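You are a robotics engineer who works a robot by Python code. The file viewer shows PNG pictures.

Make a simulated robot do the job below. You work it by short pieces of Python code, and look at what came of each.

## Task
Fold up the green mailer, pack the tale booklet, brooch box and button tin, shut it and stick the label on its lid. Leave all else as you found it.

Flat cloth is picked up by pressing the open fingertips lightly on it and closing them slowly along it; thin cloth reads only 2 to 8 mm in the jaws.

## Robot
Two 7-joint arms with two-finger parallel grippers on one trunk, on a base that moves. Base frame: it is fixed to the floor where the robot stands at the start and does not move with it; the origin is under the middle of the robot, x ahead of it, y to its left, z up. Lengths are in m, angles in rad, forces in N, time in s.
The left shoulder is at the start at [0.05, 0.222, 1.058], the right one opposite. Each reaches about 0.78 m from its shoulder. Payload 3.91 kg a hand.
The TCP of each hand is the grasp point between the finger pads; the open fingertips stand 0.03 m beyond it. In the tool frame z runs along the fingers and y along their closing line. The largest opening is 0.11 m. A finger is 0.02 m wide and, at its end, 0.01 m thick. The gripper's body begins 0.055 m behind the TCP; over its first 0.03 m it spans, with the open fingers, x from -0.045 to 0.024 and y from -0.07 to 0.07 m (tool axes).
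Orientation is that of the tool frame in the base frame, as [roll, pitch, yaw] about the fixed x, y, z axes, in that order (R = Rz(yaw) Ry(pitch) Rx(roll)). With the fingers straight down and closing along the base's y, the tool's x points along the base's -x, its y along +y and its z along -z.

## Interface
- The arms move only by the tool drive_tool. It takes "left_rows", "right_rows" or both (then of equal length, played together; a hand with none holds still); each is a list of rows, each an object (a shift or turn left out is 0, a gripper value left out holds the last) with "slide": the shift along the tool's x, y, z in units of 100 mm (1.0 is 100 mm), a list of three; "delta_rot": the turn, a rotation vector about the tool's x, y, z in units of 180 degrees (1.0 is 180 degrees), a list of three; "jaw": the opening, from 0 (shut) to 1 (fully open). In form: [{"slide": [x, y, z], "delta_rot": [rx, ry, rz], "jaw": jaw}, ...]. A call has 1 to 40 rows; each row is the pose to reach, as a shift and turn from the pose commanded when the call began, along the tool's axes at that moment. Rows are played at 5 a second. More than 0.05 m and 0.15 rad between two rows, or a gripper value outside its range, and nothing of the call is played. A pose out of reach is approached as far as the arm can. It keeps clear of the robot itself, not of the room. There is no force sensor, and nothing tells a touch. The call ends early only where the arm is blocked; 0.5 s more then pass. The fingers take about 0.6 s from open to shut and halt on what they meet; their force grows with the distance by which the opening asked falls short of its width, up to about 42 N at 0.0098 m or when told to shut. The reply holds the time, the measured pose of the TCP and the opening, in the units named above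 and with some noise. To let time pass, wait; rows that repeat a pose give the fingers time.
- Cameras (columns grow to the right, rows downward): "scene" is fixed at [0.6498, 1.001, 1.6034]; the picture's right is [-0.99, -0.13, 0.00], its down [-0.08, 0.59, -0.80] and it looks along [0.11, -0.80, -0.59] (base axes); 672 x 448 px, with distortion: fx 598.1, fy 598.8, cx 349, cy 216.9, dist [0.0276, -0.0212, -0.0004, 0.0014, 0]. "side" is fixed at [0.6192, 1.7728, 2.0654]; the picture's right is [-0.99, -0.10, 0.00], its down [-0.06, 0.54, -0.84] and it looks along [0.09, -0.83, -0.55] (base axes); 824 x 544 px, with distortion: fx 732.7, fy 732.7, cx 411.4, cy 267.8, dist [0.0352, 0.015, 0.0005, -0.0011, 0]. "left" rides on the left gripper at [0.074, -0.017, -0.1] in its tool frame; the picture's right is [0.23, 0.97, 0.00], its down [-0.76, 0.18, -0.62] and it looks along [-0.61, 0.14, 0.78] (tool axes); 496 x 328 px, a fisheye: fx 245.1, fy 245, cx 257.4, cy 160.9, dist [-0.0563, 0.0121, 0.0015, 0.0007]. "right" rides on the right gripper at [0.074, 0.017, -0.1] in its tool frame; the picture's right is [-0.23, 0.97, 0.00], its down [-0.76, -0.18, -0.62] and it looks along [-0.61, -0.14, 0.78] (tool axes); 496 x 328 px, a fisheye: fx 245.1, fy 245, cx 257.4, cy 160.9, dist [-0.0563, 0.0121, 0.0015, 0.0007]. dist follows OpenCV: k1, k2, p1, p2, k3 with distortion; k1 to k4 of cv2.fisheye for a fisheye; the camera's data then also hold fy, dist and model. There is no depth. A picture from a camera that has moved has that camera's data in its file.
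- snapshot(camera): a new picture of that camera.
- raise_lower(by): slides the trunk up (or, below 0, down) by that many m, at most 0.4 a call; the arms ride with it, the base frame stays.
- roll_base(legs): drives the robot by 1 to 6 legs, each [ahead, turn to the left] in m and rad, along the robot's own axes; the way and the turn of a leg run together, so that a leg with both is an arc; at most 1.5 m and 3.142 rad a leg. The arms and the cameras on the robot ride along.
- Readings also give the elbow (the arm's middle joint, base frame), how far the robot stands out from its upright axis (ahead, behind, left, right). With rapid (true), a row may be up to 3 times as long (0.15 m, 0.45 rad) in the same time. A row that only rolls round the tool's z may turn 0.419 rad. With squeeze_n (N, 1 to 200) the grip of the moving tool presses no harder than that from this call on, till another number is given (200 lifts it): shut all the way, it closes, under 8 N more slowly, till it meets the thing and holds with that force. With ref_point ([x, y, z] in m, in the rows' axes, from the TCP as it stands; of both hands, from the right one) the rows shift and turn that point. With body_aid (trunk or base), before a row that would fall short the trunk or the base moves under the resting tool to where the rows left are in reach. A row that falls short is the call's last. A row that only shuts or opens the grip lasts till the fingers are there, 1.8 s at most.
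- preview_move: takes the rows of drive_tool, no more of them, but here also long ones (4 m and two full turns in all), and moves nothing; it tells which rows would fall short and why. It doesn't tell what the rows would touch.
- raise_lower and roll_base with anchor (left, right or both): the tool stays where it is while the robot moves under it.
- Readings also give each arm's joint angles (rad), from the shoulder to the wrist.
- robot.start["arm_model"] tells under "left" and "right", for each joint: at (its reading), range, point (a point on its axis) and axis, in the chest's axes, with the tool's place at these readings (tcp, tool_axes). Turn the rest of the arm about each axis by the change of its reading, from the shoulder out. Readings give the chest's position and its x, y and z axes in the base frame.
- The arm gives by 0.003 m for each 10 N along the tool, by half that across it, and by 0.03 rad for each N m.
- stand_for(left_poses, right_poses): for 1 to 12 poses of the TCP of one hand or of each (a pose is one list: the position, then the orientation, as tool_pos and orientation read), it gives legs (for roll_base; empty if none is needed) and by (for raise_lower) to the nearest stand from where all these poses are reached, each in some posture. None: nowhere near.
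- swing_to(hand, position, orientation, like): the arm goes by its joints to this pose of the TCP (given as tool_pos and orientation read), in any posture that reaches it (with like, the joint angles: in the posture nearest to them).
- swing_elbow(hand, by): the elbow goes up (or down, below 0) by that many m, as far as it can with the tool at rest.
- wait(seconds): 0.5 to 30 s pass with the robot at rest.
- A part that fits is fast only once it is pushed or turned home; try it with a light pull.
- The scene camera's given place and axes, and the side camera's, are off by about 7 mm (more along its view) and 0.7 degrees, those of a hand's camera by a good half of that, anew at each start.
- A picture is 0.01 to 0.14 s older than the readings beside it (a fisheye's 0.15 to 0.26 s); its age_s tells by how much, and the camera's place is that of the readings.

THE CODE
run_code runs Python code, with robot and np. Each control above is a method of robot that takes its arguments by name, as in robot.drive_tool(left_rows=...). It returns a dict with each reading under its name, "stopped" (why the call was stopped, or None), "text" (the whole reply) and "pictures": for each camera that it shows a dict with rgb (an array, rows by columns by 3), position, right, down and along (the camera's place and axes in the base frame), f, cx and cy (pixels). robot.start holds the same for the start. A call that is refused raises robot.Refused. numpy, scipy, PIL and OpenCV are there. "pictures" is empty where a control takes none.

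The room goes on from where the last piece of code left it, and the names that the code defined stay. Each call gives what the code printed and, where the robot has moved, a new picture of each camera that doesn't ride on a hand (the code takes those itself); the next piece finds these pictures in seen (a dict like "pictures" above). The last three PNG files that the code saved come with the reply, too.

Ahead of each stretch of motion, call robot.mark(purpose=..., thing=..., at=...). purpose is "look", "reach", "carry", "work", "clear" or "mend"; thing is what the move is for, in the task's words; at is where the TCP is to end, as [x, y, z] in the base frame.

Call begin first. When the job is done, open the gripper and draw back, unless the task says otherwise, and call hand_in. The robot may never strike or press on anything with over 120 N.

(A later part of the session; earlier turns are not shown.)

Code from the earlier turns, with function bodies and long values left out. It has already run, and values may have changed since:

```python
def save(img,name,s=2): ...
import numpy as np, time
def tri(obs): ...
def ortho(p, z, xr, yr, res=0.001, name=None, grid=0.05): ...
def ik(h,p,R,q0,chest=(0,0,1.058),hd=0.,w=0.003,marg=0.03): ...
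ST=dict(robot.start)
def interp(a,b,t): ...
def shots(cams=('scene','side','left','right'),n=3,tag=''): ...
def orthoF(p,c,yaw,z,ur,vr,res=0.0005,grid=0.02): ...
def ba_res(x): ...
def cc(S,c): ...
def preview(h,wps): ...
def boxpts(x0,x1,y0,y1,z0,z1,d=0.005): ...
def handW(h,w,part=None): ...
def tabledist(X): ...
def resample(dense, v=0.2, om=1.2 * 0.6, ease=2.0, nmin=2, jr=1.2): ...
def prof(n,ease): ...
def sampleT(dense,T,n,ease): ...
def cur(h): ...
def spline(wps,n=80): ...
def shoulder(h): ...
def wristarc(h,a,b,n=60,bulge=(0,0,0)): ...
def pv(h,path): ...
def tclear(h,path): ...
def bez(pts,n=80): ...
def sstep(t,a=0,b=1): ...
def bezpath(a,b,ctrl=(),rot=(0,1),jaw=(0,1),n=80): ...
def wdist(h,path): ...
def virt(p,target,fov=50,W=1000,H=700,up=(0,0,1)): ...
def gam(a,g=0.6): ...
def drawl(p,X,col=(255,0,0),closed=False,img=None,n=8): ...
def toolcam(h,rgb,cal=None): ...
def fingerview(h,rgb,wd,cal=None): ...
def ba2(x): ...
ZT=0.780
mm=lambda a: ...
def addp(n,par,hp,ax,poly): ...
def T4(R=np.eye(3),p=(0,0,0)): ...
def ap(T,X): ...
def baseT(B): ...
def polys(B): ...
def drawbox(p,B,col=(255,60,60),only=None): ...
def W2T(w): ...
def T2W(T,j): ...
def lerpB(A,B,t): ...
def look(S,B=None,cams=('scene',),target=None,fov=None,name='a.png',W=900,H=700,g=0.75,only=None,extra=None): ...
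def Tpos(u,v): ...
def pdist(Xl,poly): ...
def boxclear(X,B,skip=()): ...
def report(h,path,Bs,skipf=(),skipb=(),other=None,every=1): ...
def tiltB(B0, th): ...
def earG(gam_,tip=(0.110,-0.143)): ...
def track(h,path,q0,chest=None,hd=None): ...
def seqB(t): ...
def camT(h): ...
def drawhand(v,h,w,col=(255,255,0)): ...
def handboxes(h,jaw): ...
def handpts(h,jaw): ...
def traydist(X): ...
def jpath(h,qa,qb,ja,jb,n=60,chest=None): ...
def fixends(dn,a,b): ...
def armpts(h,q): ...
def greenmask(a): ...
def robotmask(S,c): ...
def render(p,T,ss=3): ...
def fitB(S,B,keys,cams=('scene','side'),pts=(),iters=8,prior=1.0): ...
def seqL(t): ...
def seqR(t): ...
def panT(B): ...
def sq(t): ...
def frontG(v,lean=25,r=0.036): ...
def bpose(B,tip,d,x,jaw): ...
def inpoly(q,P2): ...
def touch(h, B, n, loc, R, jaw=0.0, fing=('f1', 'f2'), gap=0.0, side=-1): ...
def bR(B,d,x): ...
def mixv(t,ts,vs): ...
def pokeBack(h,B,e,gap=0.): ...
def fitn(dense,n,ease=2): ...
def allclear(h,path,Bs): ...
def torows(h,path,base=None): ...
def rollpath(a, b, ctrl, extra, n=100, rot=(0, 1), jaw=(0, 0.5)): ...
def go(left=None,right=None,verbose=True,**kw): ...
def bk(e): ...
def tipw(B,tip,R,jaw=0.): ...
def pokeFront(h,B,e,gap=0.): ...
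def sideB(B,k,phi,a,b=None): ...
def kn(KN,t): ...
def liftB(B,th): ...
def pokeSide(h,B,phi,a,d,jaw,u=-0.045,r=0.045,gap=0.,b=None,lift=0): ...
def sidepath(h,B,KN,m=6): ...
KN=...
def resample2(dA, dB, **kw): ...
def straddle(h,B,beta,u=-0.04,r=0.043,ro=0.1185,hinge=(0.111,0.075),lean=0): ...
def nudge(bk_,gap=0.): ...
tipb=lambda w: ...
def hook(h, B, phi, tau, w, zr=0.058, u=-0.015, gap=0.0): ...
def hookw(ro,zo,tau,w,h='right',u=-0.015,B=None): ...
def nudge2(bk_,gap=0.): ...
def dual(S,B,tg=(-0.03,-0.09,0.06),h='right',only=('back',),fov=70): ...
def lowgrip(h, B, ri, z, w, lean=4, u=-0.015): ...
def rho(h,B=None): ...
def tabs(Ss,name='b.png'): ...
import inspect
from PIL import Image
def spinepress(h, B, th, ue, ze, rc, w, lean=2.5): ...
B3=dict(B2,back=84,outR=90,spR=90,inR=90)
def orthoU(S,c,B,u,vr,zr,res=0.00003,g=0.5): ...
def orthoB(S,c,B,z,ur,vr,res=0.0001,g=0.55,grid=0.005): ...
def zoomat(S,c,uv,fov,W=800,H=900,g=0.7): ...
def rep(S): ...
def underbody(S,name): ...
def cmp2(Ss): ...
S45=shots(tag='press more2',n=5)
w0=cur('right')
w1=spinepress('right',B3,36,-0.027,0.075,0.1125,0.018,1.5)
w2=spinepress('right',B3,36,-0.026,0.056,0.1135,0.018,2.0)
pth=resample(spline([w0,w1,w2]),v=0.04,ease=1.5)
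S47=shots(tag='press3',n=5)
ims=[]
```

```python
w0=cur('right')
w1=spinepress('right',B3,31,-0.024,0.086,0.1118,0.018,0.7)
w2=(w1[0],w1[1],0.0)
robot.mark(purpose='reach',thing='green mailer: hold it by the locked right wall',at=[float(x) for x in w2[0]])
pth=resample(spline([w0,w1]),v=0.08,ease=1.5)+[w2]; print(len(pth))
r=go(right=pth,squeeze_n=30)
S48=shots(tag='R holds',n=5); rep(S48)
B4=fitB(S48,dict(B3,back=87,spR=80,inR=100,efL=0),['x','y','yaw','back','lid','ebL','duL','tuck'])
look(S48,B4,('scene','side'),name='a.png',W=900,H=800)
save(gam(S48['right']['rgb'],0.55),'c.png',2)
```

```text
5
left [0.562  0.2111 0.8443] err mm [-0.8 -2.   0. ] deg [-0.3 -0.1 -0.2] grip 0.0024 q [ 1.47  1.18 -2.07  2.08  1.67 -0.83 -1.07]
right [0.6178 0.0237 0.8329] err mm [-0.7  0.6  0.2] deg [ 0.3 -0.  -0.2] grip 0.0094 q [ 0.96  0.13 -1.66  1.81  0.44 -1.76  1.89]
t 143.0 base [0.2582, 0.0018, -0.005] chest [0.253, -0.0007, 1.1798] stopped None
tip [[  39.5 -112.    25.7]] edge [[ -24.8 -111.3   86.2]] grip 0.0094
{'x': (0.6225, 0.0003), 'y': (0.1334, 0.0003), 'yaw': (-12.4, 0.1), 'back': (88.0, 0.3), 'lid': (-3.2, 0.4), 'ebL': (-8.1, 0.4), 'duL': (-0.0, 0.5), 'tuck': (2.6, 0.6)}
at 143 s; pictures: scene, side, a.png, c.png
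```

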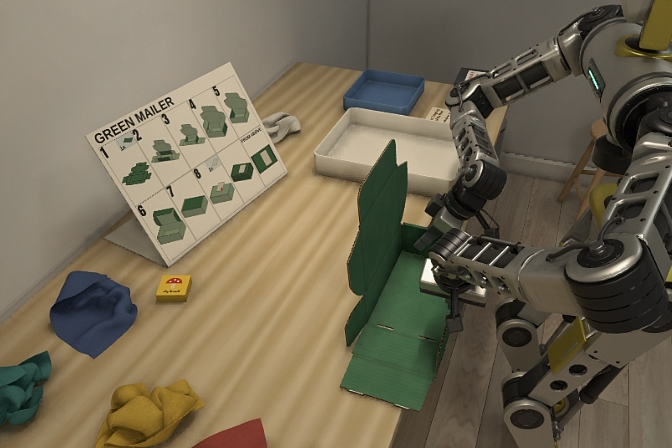

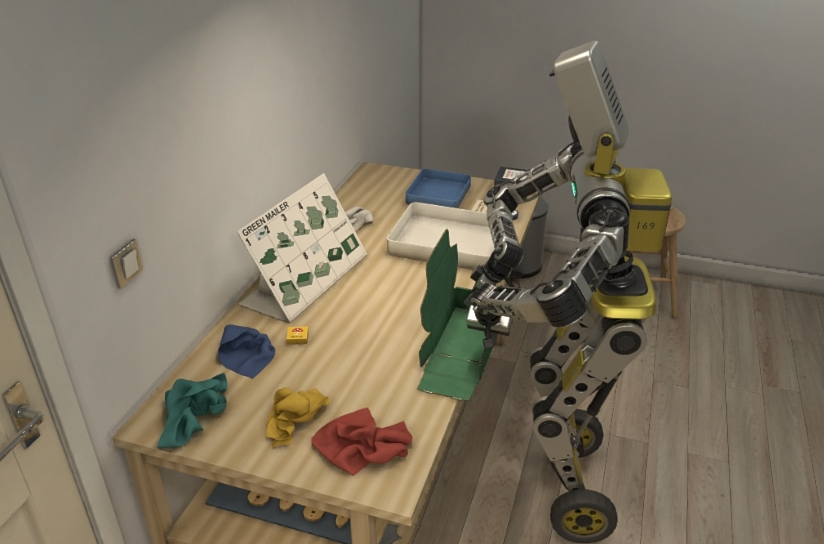

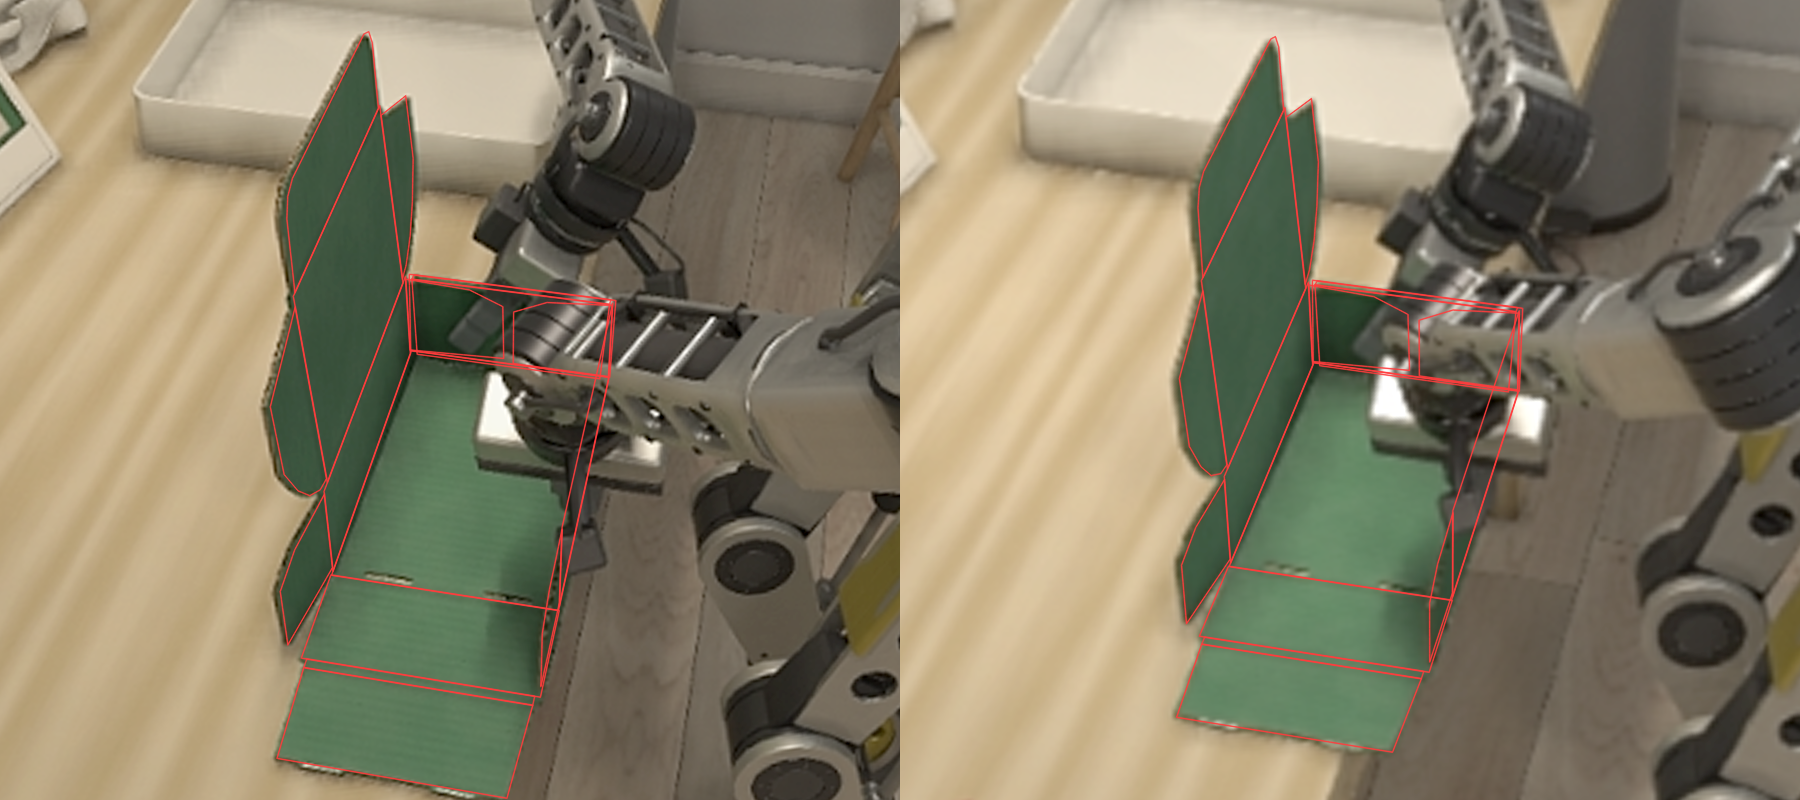

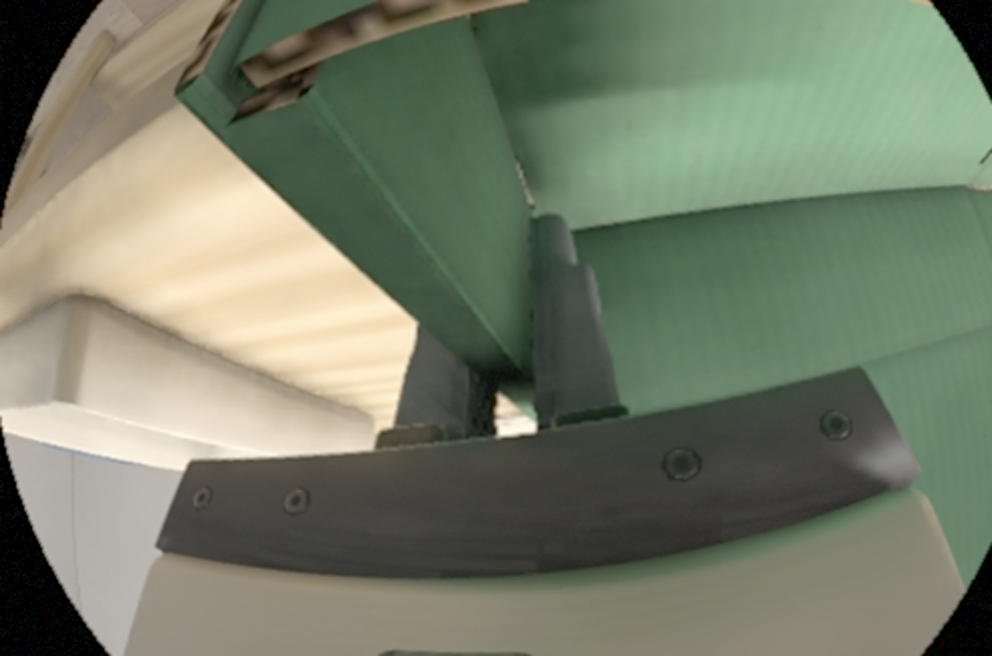

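```python
B5=dict(B4,x=0.6215,y=0.138,yaw=-12.7,back=87,lid=-2,tuck=1,front=91)
bu,bv,bw=baseT(B5)[:3,:3].T; Ti=np.linalg.inv(baseT(B5))
def inbox(w,B=None): return (ap(np.linalg.inv(baseT(B or B5)),w[0]+0.03*w[1][:,2])[0]*1e3).round(1)
l0=cur('left'); print(inbox(l0))
l0o=(l0[0]-l0[1][:,2]*0.004,l0[1],0.2)
l1=(l0[0]-l0[1][:,2]*0.075,l0[1],0.2)
es=np.linspace(-8,166,30); sw=[pokeBack('left',B5,e) for e in es]
s0=pokeBack('left',B5,-8,gap=0.012)[0]; print(inbox(s0),inbox(sw[-1][0]))
pre=tipw(B5,(0.097,0.215,0.055),s0[1],0.0)
hi_=tipw(B5,(0.01,0.20,0.12),interp(l1,s0,0.62)[1],0.0)
dn=spline([l0o,l1,hi_,pre,s0],120)
pa=resample(dn,v=0.25,ease=2); print(len(pa))
report('left',pa,B5,other=[cur('right')])
Q,E=track('left',pa+[w for w,_ in sw],ST['left_joint angles']); print(Q[::3].round(2),E.max())
report('left',[w for w,_ in sw],[b for _,b in sw],skipf=('ebL',),other=[cur('right')],every=3)
pv('left',pa+[w for w,_ in sw])
```

```text
[-74.3  47.6  35.6]
[106.2 158.6  20.3] [52.5 66.6 23.2]
16
 0 fing front 7 body front 47 table 50 tray 368 wr 0.33 hand 104
 1 fing front 12 body front 83 table 84 tray 381 wr 0.32 hand 110
 2 fing front 30 body duL 93 table 102 tray 405 wr 0.33 hand 130
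 3 fing front 34 body duL 82 table 104 tray 424 wr 0.35 hand 147
 4 fing efL 42 body duL 69 table 105 tray 442 wr 0.38 hand 165
 5 fing efL 50 body duL 61 table 107 tray 463 wr 0.41 hand 186
 6 fing efL 61 body duL 62 table 109 tray 483 wr 0.44 hand 208
 7 fing efL 76 body duL 65 table 110 tray 500 wr 0.47 hand 226
 8 fing duL 73 body duL 68 table 112 tray 512 wr 0.50 hand 238
 9 fing duL 59 body duL 61 table 110 tray 517 wr 0.52 hand 244
10 fing duL 45 body duL 57 table 98 tray 521 wr 0.55 hand 253
11 fing ebL 42 body duL 57 table 79 tray 525 wr 0.58 hand 265
12 fing ebL 33 body duL 68 table 59 tray 528 wr 0.60 hand 274
13 fing ebL 14 body duL 58 table 34 tray 516 wr 0.61 hand 269
14 fing ebL 9 body duL 27 table 18 tray 483 wr 0.60 hand 245
15 fing ebL 11 body duL 19 table 13 tray 472 wr 0.60 hand 238
[[ 1.5   1.22 -2.05  2.1   1.7  -0.88 -1.08]
 [ 1.63  1.33 -1.97  2.    1.94 -1.15 -1.09]
 [ 1.62  1.22 -1.96  1.58  2.18 -1.35 -1.01]
 [ 1.55  0.99 -1.96  1.1   2.39 -1.52 -0.84]
 [ 1.26  0.5  -1.9   0.14  2.56 -1.79 -0.77]
 [ 1.18  0.4  -1.87  0.14  2.59 -1.69 -0.66]
 [ 1.21  0.57 -1.87  0.44  2.58 -1.58 -0.61]
 [ 1.25  0.78 -1.87  0.82  2.56 -1.35 -0.53]
 [ 1.27  0.93 -1.88  1.08  2.53 -1.17 -0.48]
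 [ 1.28  1.05 -1.89  1.29  2.5  -0.99 -0.44]
 [ 1.3   1.15 -1.92  1.52  2.4  -0.77 -0.35]
 [ 1.34  1.21 -1.99  1.71  2.24 -0.54 -0.2 ]
 [ 1.44  1.22 -2.14  1.85  1.96 -0.33  0.08]
 [ 1.46  1.19 -2.18  1.94  1.33 -0.26  0.68]
 [ 1.26  1.18 -1.96  2.    0.83 -0.38  1.11]
 [ 1.16  1.13 -1.84  2.02  0.57 -0.51  1.3 ]] 0.017136608296224525
 0 fing outL 16 body duL 19 table 14 tray 474 wr 0.59 hand 235
 3 fing outL 13 body duL 20 table 15 tray 478 wr 0.57 hand 233
 6 fing outL 13 body duL 17 table 16 tray 477 wr 0.54 hand 229
 9 fing outL 14 body duL 19 table 17 tray 471 wr 0.51 hand 220
12 fing outL 14 body duL 33 table 17 tray 459 wr 0.48 hand 206
15 fing outL 14 body duL 35 table 17 tray 443 wr 0.44 hand 186
18 fing outL 14 body efL 39 table 17 tray 425 wr 0.40 hand 158
21 fing base 14 body efL 33 table 17 tray 406 wr 0.38 hand 134
24 fing base 13 body efL 31 table 16 tray 383 wr 0.36 hand 112
27 fing base 13 body front 22 table 16 tray 362 wr 0.35 hand 92
29 fing base 13 body front 12 table 16 tray 350 wr 0.35 hand 81
preview: left hand would fall short: row 11, 12, 13, 14, 15 (row 11: the arm is stretched; short by 0.019 m and 0.087 rad; another posture of the arm reaches the last pose; with body_aid the robot looks for a place from which the rows are in reach)
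at 143 s; pictures: scene, side
```

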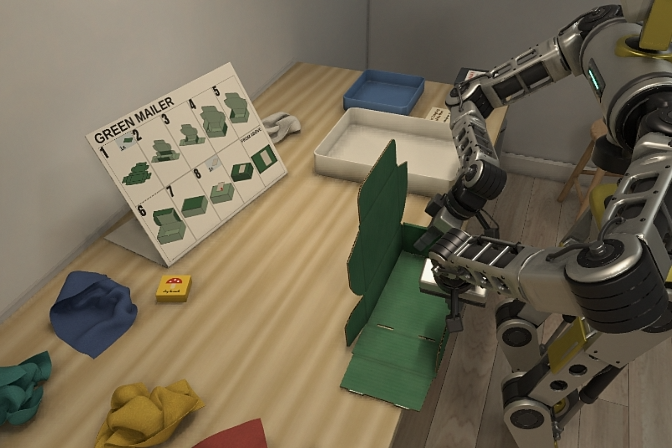

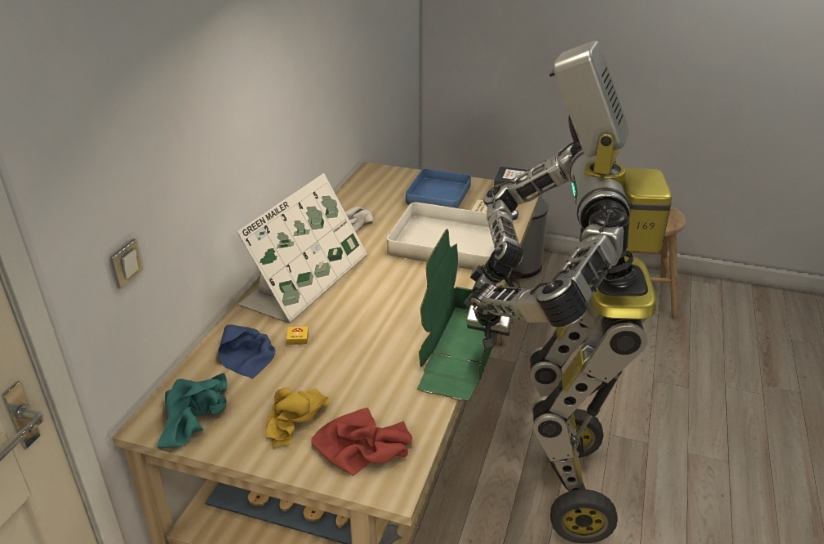

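```python
def pokeBackL(B,e,gap=0.):
    Bb=dict(B,ebL=e)
    d=mixv(e,[0,60,110,168],[(-0.16,0.72,0.67),(-0.27,0.64,0.72),(-0.42,0.48,0.77),(-0.55,0.27,0.79)])
    return touch('left',Bb,'ebL',(0.074+0.024,0.1125+0.050),bR(B,d,(-1,0,0)),gap=gap),Bb
sw=[pokeBackL(B5,e) for e in es]
s0=pokeBackL(B5,-8,gap=0.010)[0]; print(inbox(s0),inbox(sw[-1][0]))
pre=tipw(B5,(0.100,0.212,0.050),s0[1],0.0)
hi_=tipw(B5,(0.015,0.20,0.105),interp(l1,s0,0.62)[1],0.0)
l1=(l0[0]-l0[1][:,2]*0.060,l0[1],0.2)
dn=spline([l0o,l1,hi_,pre,s0],120)
pa=[l0o]+resample(dn,v=0.22,ease=2); print(len(pa))
report('left',pa,B5,other=[cur('right')])
ps=resample([s0]+[w for w,_ in sw],v=0.13,ease=2); print(len(ps))
Q,E=track('left',pa+ps,ST['left_joint angles']); print(Q[::2].round(2),E.max())
report('left',[w for w,_ in sw],[b for _,b in sw],skipf=('ebL',),other=[cur('right')],every=3)
pv('left',pa+ps)
```

```text
[113.8 157.6  21.9] [52.5 66.7 25.2]
18
 0 fing front 8 body front 35 table 39 tray 364 wr 0.33 hand 99
 1 fing front 7 body front 45 table 48 tray 367 wr 0.33 hand 103
 2 fing front 8 body front 75 table 76 tray 378 wr 0.32 hand 108
 3 fing front 18 body efL 91 table 89 tray 397 wr 0.33 hand 125
 4 fing front 20 body duL 84 table 90 tray 415 wr 0.35 hand 141
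 5 fing front 25 body duL 73 table 91 tray 432 wr 0.37 hand 158
 6 fing efL 33 body duL 65 table 92 tray 452 wr 0.40 hand 178
 7 fing efL 44 body duL 70 table 93 tray 473 wr 0.43 hand 200
 8 fing efL 60 body duL 72 table 94 tray 492 wr 0.46 hand 219
 9 fing duL 76 body duL 79 table 96 tray 507 wr 0.48 hand 234
10 fing duL 67 body duL 75 table 97 tray 514 wr 0.49 hand 242
11 fing duL 52 body duL 69 table 91 tray 518 wr 0.51 hand 249
12 fing ebL 44 body duL 61 table 78 tray 522 wr 0.54 hand 258
13 fing ebL 33 body duL 62 table 63 tray 525 wr 0.56 hand 267
14 fing ebL 24 body duL 65 table 48 tray 526 wr 0.57 hand 273
15 fing ebL 8 body duL 48 table 29 tray 509 wr 0.57 hand 263
16 fing ebL 8 body duL 22 table 18 tray 480 wr 0.56 hand 244
17 fing ebL 9 body duL 15 table 15 tray 471 wr 0.56 hand 238
10
[[ 1.48  1.19 -2.06  2.08  1.68 -0.84 -1.08]
 [ 1.57  1.28 -2.02  2.13  1.75 -0.96 -1.11]
 [ 1.59  1.34 -1.99  2.01  1.93 -1.06 -1.11]
 [ 1.59  1.32 -1.97  1.78  2.12 -1.15 -1.1 ]
 [ 1.56  1.24 -1.96  1.5   2.29 -1.25 -1.05]
 [ 1.52  1.14 -1.95  1.28  2.43 -1.31 -0.93]
 [ 1.42  0.97 -1.94  0.98  2.58 -1.34 -0.8 ]
 [ 1.29  0.79 -1.91  0.65  2.71 -1.39 -0.68]
 [ 1.25  0.75 -1.91  0.74  2.73 -1.24 -0.6 ]
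 [ 1.25  0.77 -1.91  0.81  2.73 -1.2  -0.58]
 [ 1.29  0.97 -1.94  1.13  2.67 -1.02 -0.55]
 [ 1.36  1.17 -2.02  1.54  2.5  -0.69 -0.43]
 [ 1.66  1.15 -2.43  1.87  2.11 -0.21 -0.01]
 [ 1.22  1.15 -1.89  2.    0.76 -0.46  1.16]] 0.00046024652115226347
 0 fing outL 23 body duL 16 table 15 tray 472 wr 0.55 hand 235
 3 fing outL 13 body duL 20 table 16 tray 478 wr 0.53 hand 233
 6 fing outL 14 body duL 21 table 17 tray 476 wr 0.51 hand 227
 9 fing outL 15 body duL 31 table 18 tray 470 wr 0.49 hand 219
12 fing outL 15 body duL 39 table 18 tray 459 wr 0.46 hand 206
15 fing outL 16 body duL 41 table 19 tray 443 wr 0.43 hand 183
18 fing outL 16 body efL 40 table 19 tray 425 wr 0.40 hand 157
21 fing base 16 body efL 34 table 19 tray 406 wr 0.38 hand 135
24 fing base 15 body front 32 table 18 tray 384 wr 0.36 hand 113
27 fing base 15 body front 22 table 18 tray 364 wr 0.35 hand 94
29 fing back 13 body front 13 table 18 tray 353 wr 0.35 hand 83
preview: every row is in reach
at 143 s; pictures: scene, side
```

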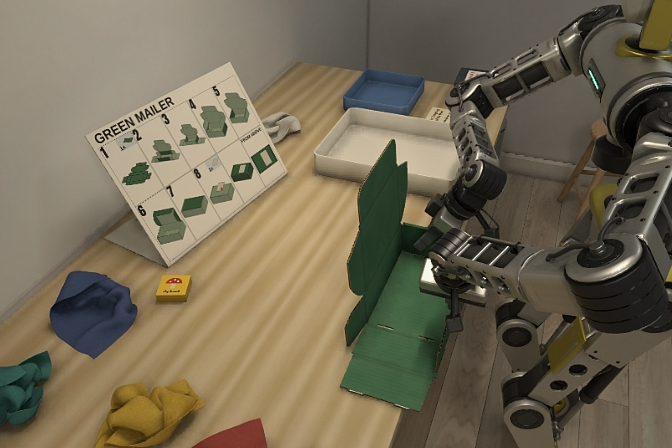

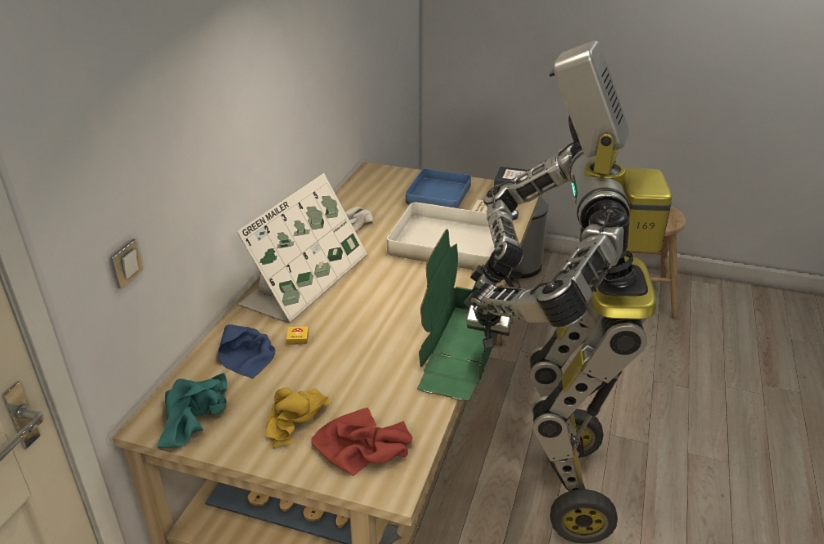

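```python
def pokeBackL(B,e,gap=0.):
    Bb=dict(B,ebL=e)
    d=mixv(e,[0,60,110,168],[(-0.16,0.72,0.67),(-0.24,0.60,0.76),(-0.33,0.34,0.88),(-0.42,0.08,0.90)])
    return touch('left',Bb,'ebL',(0.074+0.024,0.1125+0.050),bR(B,d,(-1,0,0)),gap=gap),Bb
sw=[pokeBackL(B5,e) for e in es]
ps=resample([s0]+[w for w,_ in sw],v=0.11,ease=2); print(len(ps))
Q,E=track('left',pa+ps,ST['left_joint angles']); print(Q[17:].round(2),E.max())
report('left',[w for w,_ in sw],[b for _,b in sw],skipf=('ebL',),other=[cur('right')],every=3)
t=pv('left',pa+ps)
if 'every row is in reach' in t:
    robot.mark(purpose='reach',thing='green mailer: left back ear',at=[float(x) for x in s0[0]])
    r=go(left=pa)
    S49=shots(tag='behind ebL',n=3)
    look(S49,B5,('scene','left'),target=ap(baseT(B5),[0.05,0.14,0.04])[0],name='a.png',W=900,H=800)
```

```text
11
[[ 1.25  0.75 -1.91  0.77  2.73 -1.21 -0.58]
 [ 1.25  0.77 -1.91  0.81  2.73 -1.2  -0.58]
 [ 1.26  0.84 -1.92  0.91  2.71 -1.16 -0.58]
 [ 1.3   0.95 -1.95  1.1   2.65 -1.04 -0.54]
 [ 1.35  1.05 -1.99  1.31  2.57 -0.89 -0.48]
 [ 1.41  1.13 -2.05  1.5   2.44 -0.75 -0.37]
 [ 1.53  1.16 -2.17  1.69  2.2  -0.57 -0.13]
 [ 1.65  1.13 -2.32  1.84  1.83 -0.45  0.26]
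 [ 1.6   1.11 -2.25  1.96  1.27 -0.5   0.79]
 [ 1.53  1.04 -2.17  2.02  0.95 -0.63  1.1 ]
 [ 1.5   0.97 -2.13  2.03  0.82 -0.73  1.23]
 [ 1.49  0.95 -2.12  2.02  0.79 -0.77  1.26]] 0.0001791872750074198
 0 fing outL 23 body duL 16 table 15 tray 472 wr 0.55 hand 235
 3 fing outL 13 body duL 19 table 16 tray 478 wr 0.53 hand 233
 6 fing outL 14 body duL 17 table 17 tray 476 wr 0.51 hand 227
 9 fing outL 15 body duL 28 table 18 tray 470 wr 0.48 hand 218
12 fing outL 16 body duL 31 table 19 tray 459 wr 0.46 hand 200
15 fing outL 17 body duL 34 table 20 tray 443 wr 0.42 hand 173
18 fing outL 18 body duL 40 table 21 tray 416 wr 0.39 hand 144
21 fing base 18 body duL 42 table 21 tray 393 wr 0.36 hand 120
24 fing base 18 body front 40 table 21 tray 370 wr 0.35 hand 98
27 fing base 18 body duL 33 table 21 tray 349 wr 0.34 hand 77
29 fing back 13 body duL 25 table 21 tray 337 wr 0.34 hand 66
preview: every row is in reach
left [0.7673 0.2881 0.8229] err mm [ 0.1 -0.8 -0.7] deg [-0.1 -0.1 -0.2] grip 0.0003 q [ 1.09  0.76 -1.51  0.77  2.4  -1.28 -0.48]
right [0.6175 0.0229 0.8322] err mm [-1.  -0.2 -0.5] deg [-0.   0.  -0.1] grip 0.009 q [ 0.98  0.12 -1.68  1.8   0.45 -1.75  1.9 ]
t 147.0 base [0.2582, 0.0018, -0.005] chest [0.2529, -0.0003, 1.1821] stopped None
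at 147 s; pictures: scene, side, a.png
```

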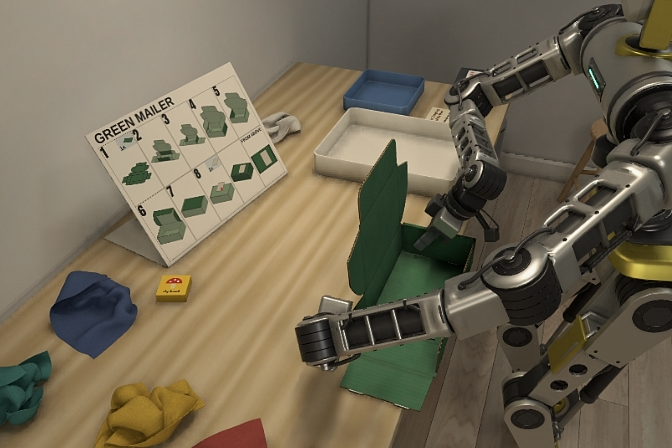

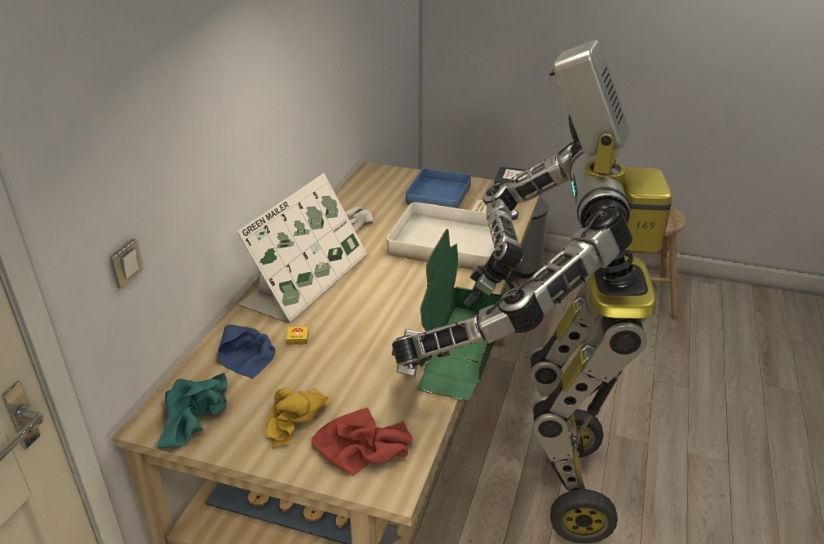

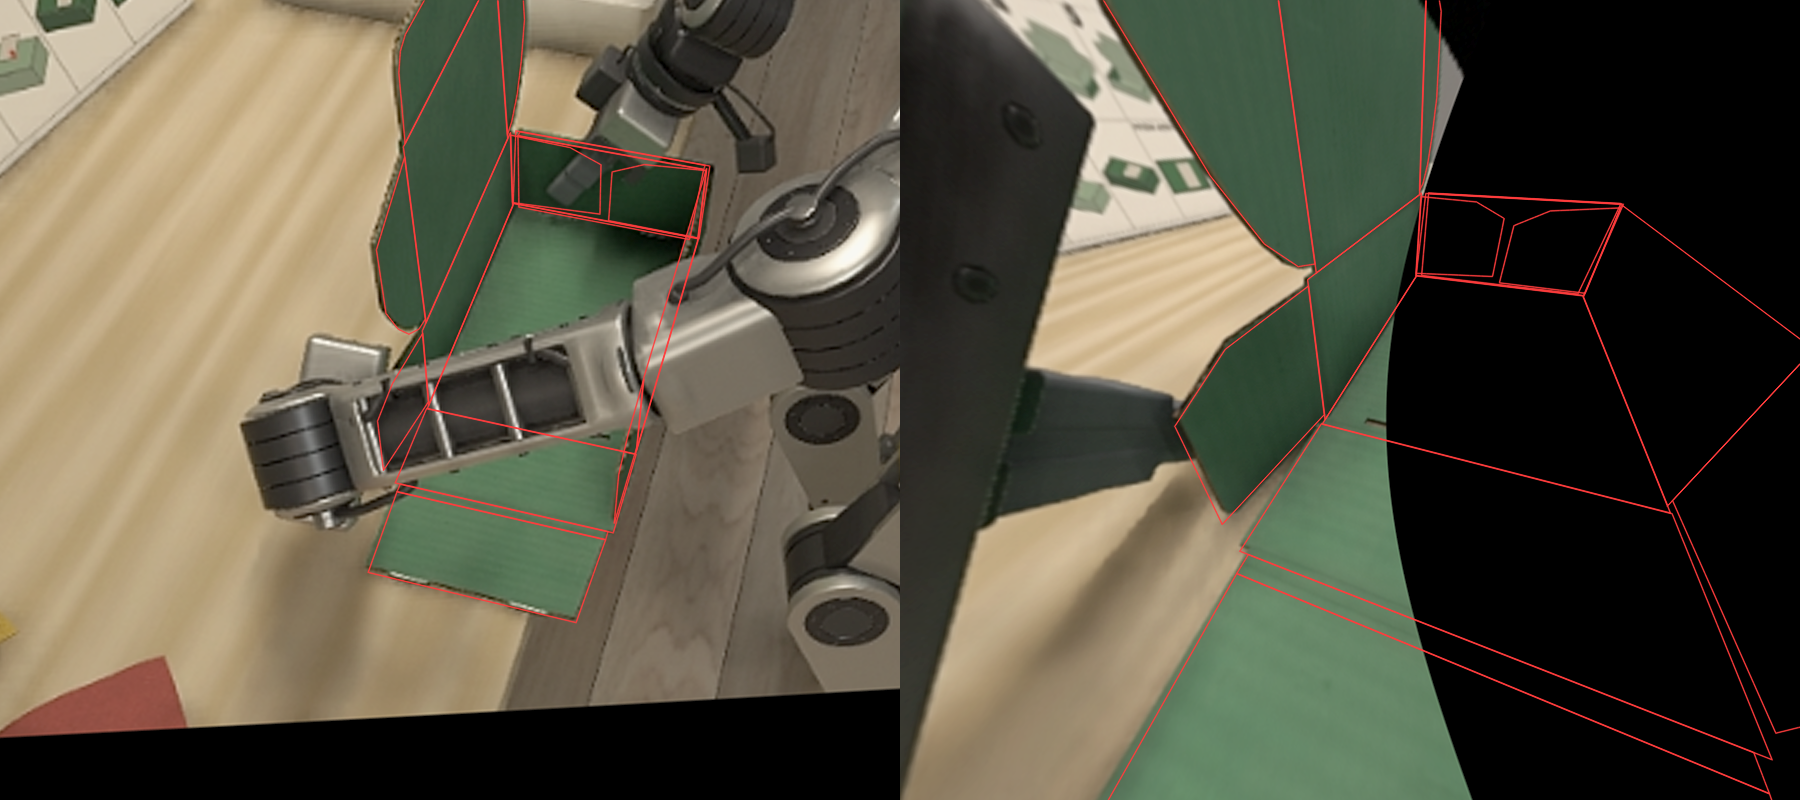

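```python
eb=sw[-1][0]
B6=dict(B5,ebL=90)
swf=[pokeFront('left',B6,e) for e in np.linspace(0,166,30)]
f0=pokeFront('left',B6,0,gap=0.009)[0]; print(inbox(f0),inbox(swf[-1][0]))
u1=tipw(B5,(0.018,0.072,0.088),interp(eb,f0,0.25)[1],0.)
u2=tipw(B5,(-0.085,0.150,0.092),interp(eb,f0,0.85)[1],0.)
u3=tipw(B5,(-0.100,0.162,0.065),f0[1],0.)
pc=resample(spline([eb,u1,u2,u3,f0],120),v=0.2,ease=2); print(len(pc))
report('left',pc,B6,other=[cur('right')])
pf_=resample([f0]+[w for w,_ in swf],v=0.11,ease=2)
report('left',[w for w,_ in swf],[b for _,b in swf],skipf=('efL',),other=[cur('right')],every=4)
Q,E=track('left',ps+pc+pf_,ST['left_joint angles']); print(Q[::2].round(2),E.max())
t=pv('left',ps+pc+pf_)
if 'every row is in reach' in t:
    robot.mark(purpose='work',thing='green mailer: fold the left back ear in',at=[float(x) for x in eb[0]])
    r=go(left=ps)
    S50=shots(tag='ebL over',n=2)
    look(S50,dict(B5,ebL=166),('scene','left','right'),target=ap(baseT(B5),[0.04,0.08,0.04])[0],name='a.png',W=650,H=650)
```

```text
[-94.  162.5  30.4] [-48.3  67.2  29.6]
9
 0 fing back 16 body lid 27 table 30 tray 338 wr 0.34 hand 66
 1 fing back 26 body duL 35 table 58 tray 345 wr 0.33 hand 67
 2 fing ebL 36 body duL 54 table 85 tray 362 wr 0.31 hand 80
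 3 fing ebL 38 body duL 80 table 88 tray 390 wr 0.30 hand 108
 4 fing front 23 body efL 100 table 91 tray 418 wr 0.30 hand 137
 5 fing efL 24 body efL 110 table 97 tray 447 wr 0.30 hand 168
 6 fing efL 15 body efL 89 table 85 tray 460 wr 0.32 hand 180
 7 fing efL 11 body efL 62 table 62 tray 455 wr 0.34 hand 177
 8 fing efL 8 body efL 53 table 54 tray 453 wr 0.35 hand 176
 0 fing outL 26 body efL 52 table 47 tray 452 wr 0.35 hand 175
 4 fing outL 25 body efL 54 table 34 tray 454 wr 0.37 hand 179
 8 fing outL 25 body efL 55 table 28 tray 449 wr 0.39 hand 175
12 fing outL 24 body efL 56 table 27 tray 436 wr 0.40 hand 163
16 fing ebL 18 body ebL 51 table 27 tray 417 wr 0.40 hand 143
20 fing ebL 16 body ebL 44 table 27 tray 396 wr 0.39 hand 123
24 fing ebL 21 body ebL 39 table 27 tray 374 wr 0.38 hand 101
28 fing front 18 body ebL 39 table 27 tray 355 wr 0.37 hand 82
29 fing front 13 body front 40 table 27 tray 352 wr 0.36 hand 78
[[ 1.08  0.78 -1.51  0.8   2.41 -1.26 -0.48]
 [ 1.06  0.97 -1.52  1.1   2.37 -1.12 -0.42]
 [ 1.07  1.16 -1.58  1.49  2.19 -0.85 -0.23]
 [ 1.14  1.22 -1.68  1.84  1.61 -0.66  0.32]
 [ 1.11  1.11 -1.66  2.01  0.96 -0.8   0.91]
 [ 1.1   1.01 -1.65  2.02  0.79 -0.93  1.04]
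 [ 1.18  1.07 -1.62  2.1   0.95 -1.01  0.98]
 [ 1.25  1.26 -1.59  2.2   1.25 -1.09  0.77]
 [ 1.25  1.48 -1.59  2.19  1.48 -1.14  0.47]
 [ 1.16  1.44 -1.66  2.05  1.5  -1.07  0.35]
 [ 1.15  1.4  -1.67  2.01  1.5  -1.05  0.35]
 [ 1.17  1.29 -1.65  1.87  1.59 -1.1   0.3 ]
 [ 1.18  1.17 -1.63  1.79  1.64 -1.13  0.32]
 [ 1.2   1.07 -1.65  1.83  1.58 -1.18  0.48]
 [ 1.21  1.03 -1.68  1.93  1.5  -1.22  0.64]] 8.887124599486712e-05
preview: every row is in reach
left [0.6743 0.1974 0.8337] err mm [-0.2 -0.1 -0.1] deg [-0.4 -0.  -0.2] grip 0.0003 q [ 1.23  1.01 -1.8   2.03  0.81 -0.88  1.1 ]
right [0.6174 0.0225 0.8322] err mm [-1.1 -0.6 -0.5] deg [ 0.1  0.  -0.2] grip 0.009 q [ 0.98  0.13 -1.67  1.81  0.46 -1.76  1.9 ]
t 149.6 base [0.2582, 0.0018, -0.005] chest [0.2536, -0.0001, 1.1769] stopped None
at 150 s; pictures: scene, side, a.png
```

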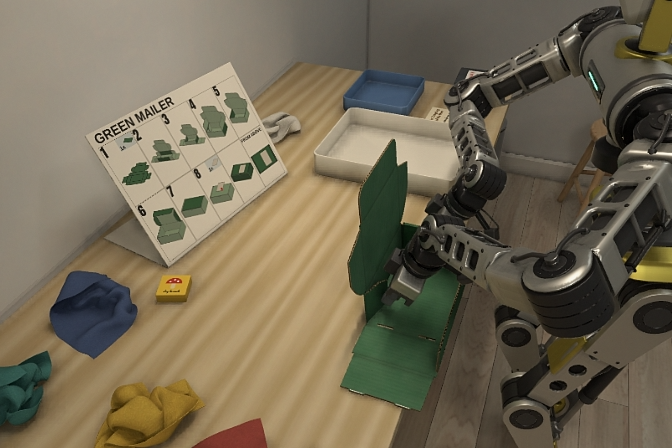

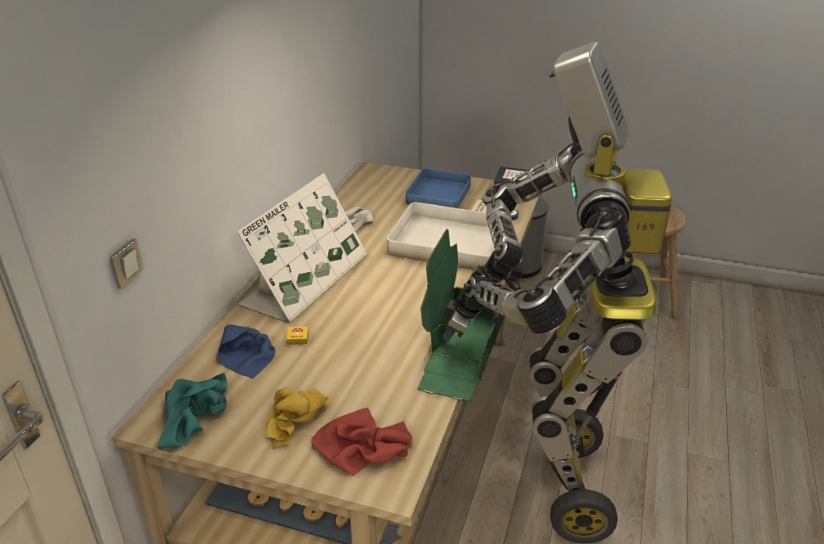

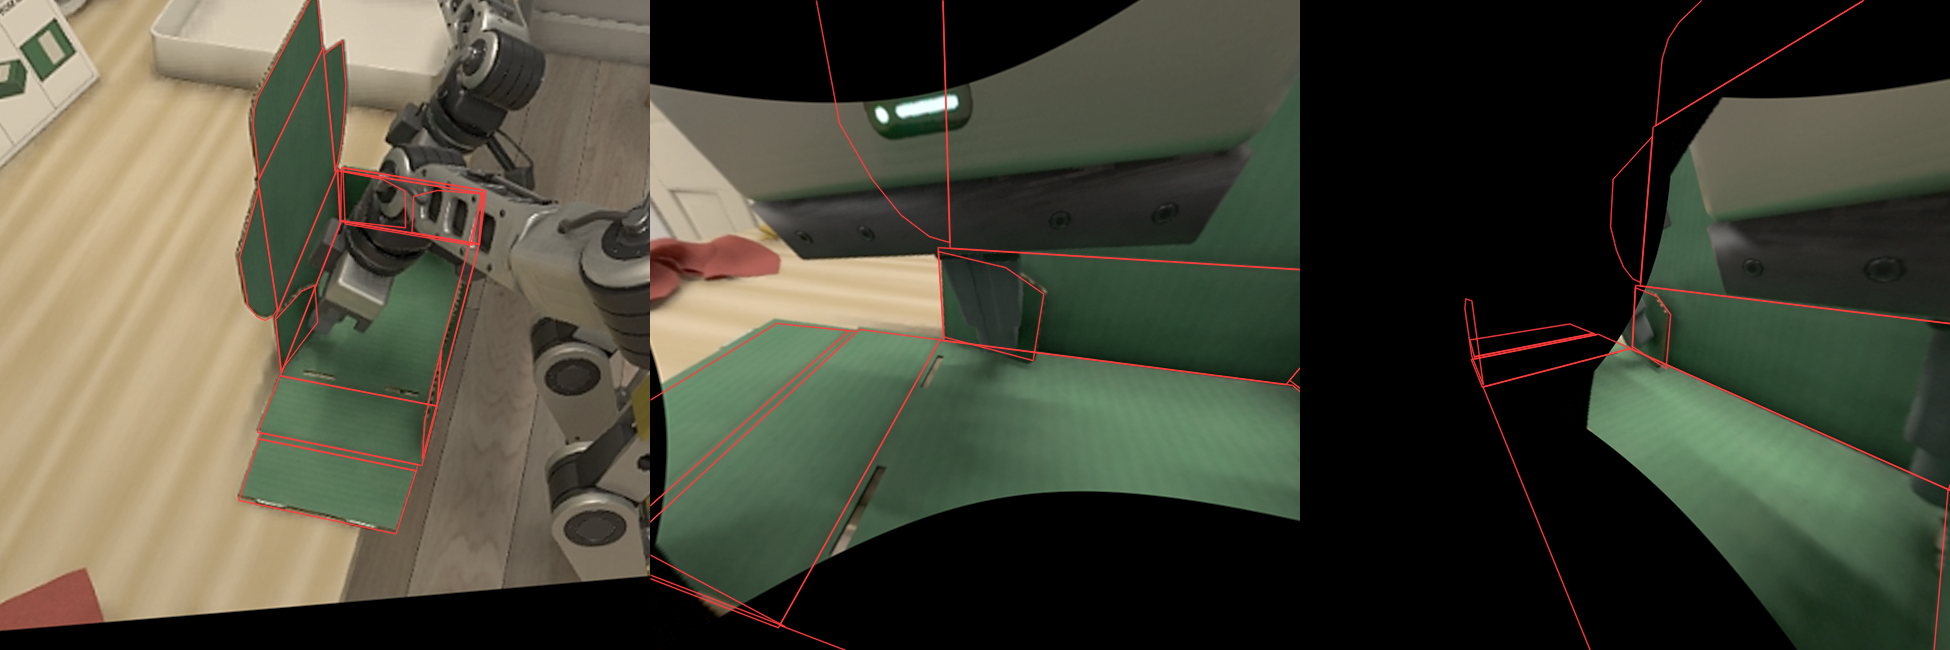

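```python
ef=swf[-1][0]
robot.mark(purpose='reach',thing='green mailer: left front ear',at=[float(x) for x in f0[0]])
r=go(left=pc,verbose=False)
S51=shots(tag='before efL',n=1)
robot.mark(purpose='work',thing='green mailer: fold the left front ear in',at=[float(x) for x in ef[0]])
if not r['stopped']: r=go(left=pf_)
S52=shots(tag='efL over',n=3)
look(S51,dict(B6),('scene','left','right'),target=ap(baseT(B5),[0.0,0.11,0.04])[0],name='a.png',W=650,H=650)
look(S52,dict(B6,efL=166),('scene','left','right'),target=ap(baseT(B5),[0.0,0.09,0.04])[0],name='b.png',W=650,H=650)
```

```text
left [0.5947 0.2177 0.8399] err mm [ 0.1 -1.6 -0.2] deg [-0.1  0.  -0.1] grip 0.0003 q [ 1.38  1.02 -1.87  1.95  1.56 -1.15  0.66]
right [0.617  0.0231 0.8328] err mm [-1.5  0.   0.1] deg [ 0.1 -0.1  0.1] grip 0.009 q [ 0.98  0.13 -1.67  1.82  0.46 -1.76  1.9 ]
t 154.3 base [0.2582, 0.0018, -0.005] chest [0.2532, -0.0004, 1.1768] stopped None
at 154 s; pictures: scene, side, a.png, b.png
```

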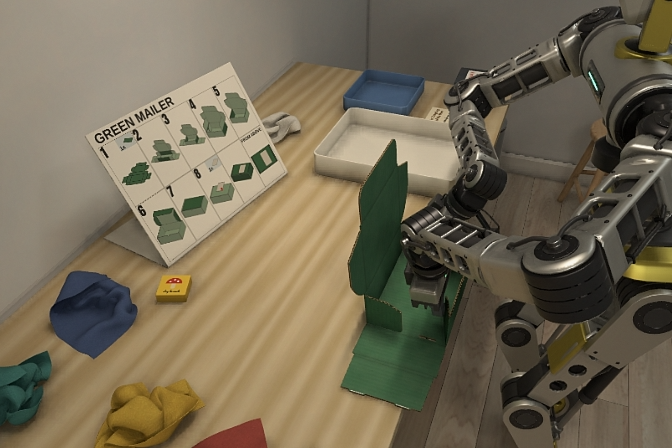

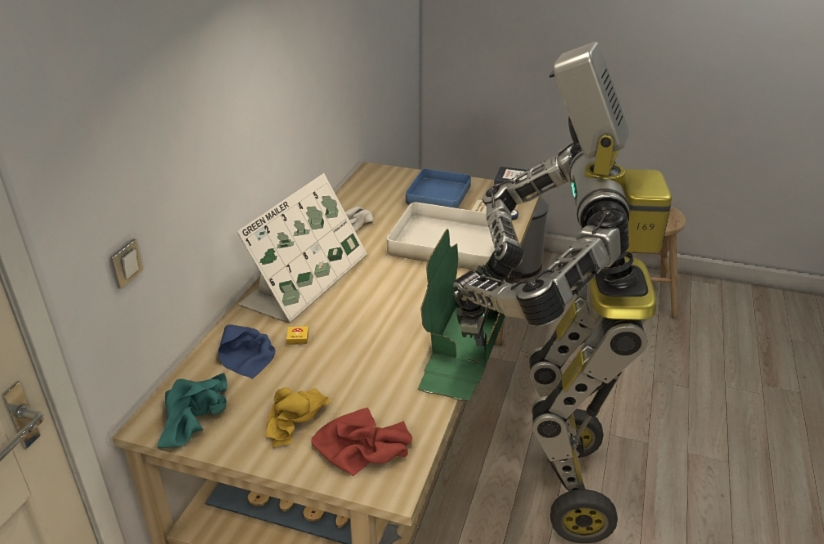

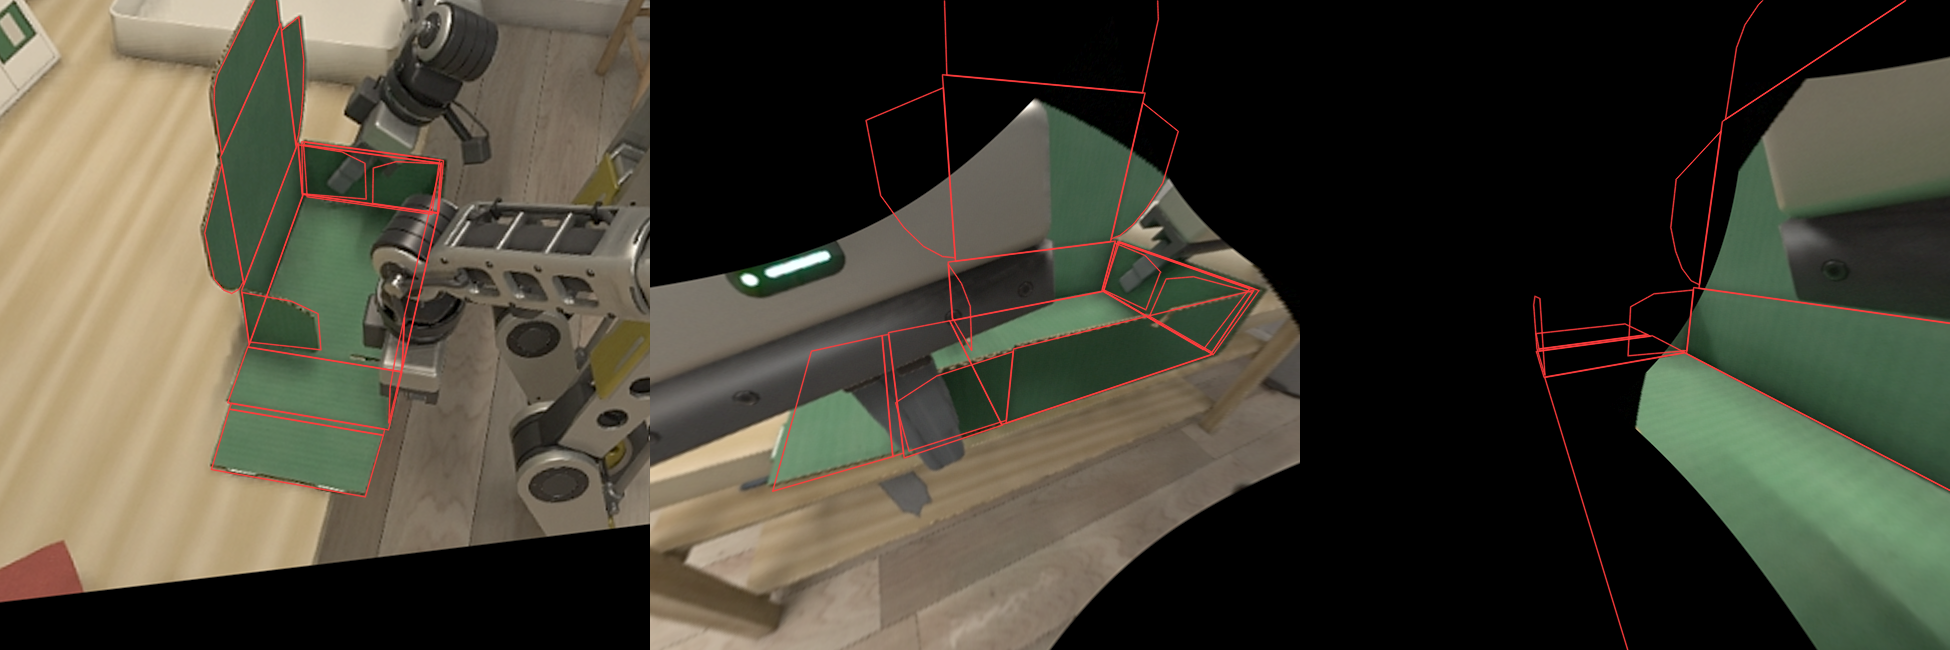

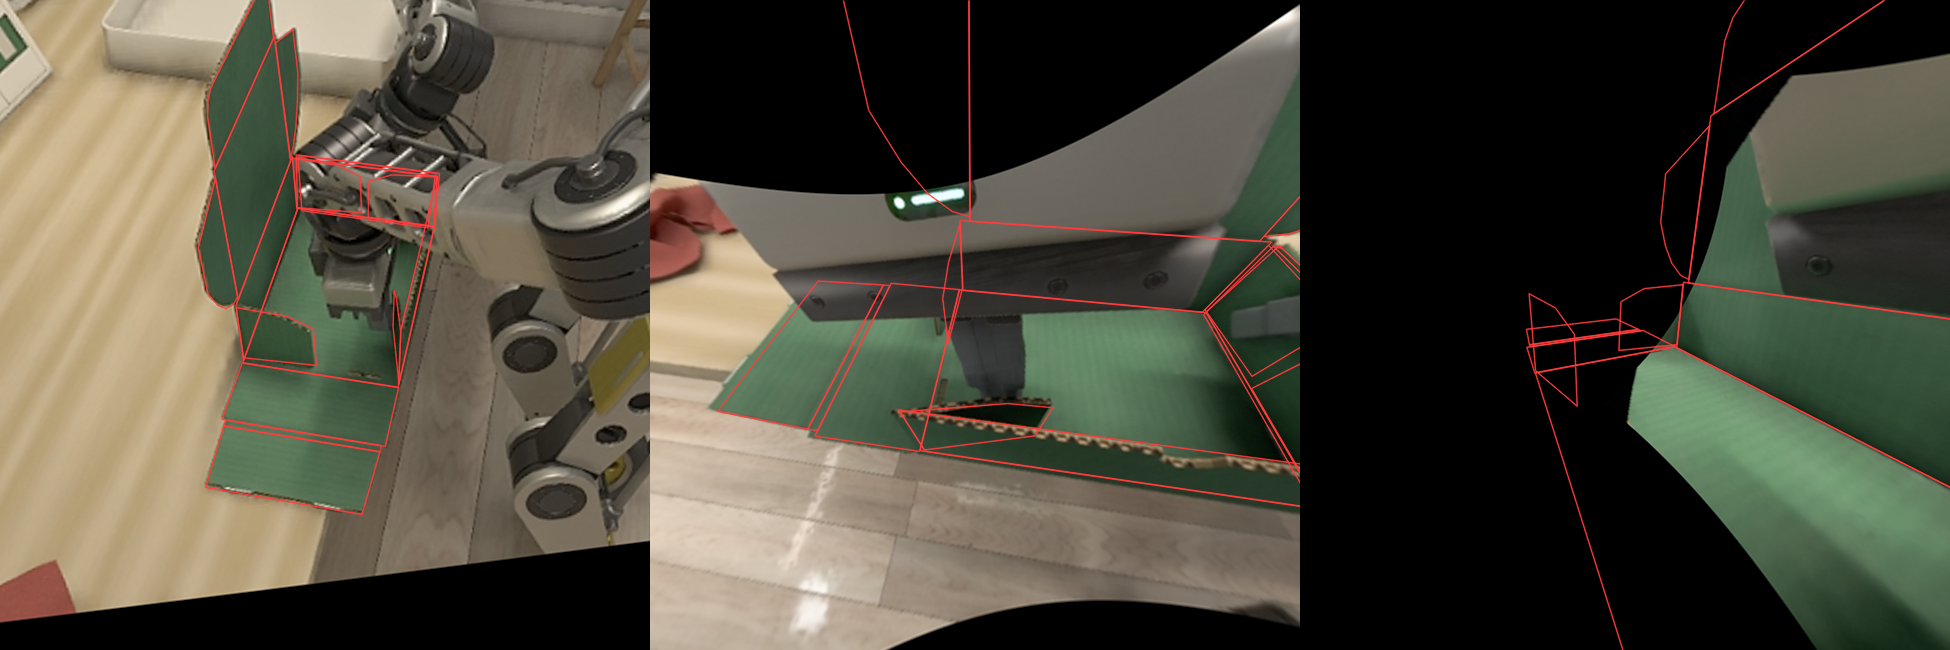

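```python
ims=[orthoB(S,'left',B5,0.0013,(-0.085,0.085),(0.09,0.29),0.0003,grid=0.01) for S in (S49,S50,S51,S52)]
Image.fromarray(np.hstack(ims[:2]+ims[3:])).save('a.png')
ims=[orthoB(S52,c,B5,0.0013,(-0.085,0.085),(0.09,0.29),0.0003,grid=0.01) for c in ('scene','side')]
Image.fromarray(np.hstack(ims)).save('b.png')
```

```text
at 154 s; pictures: a.png, b.png
```

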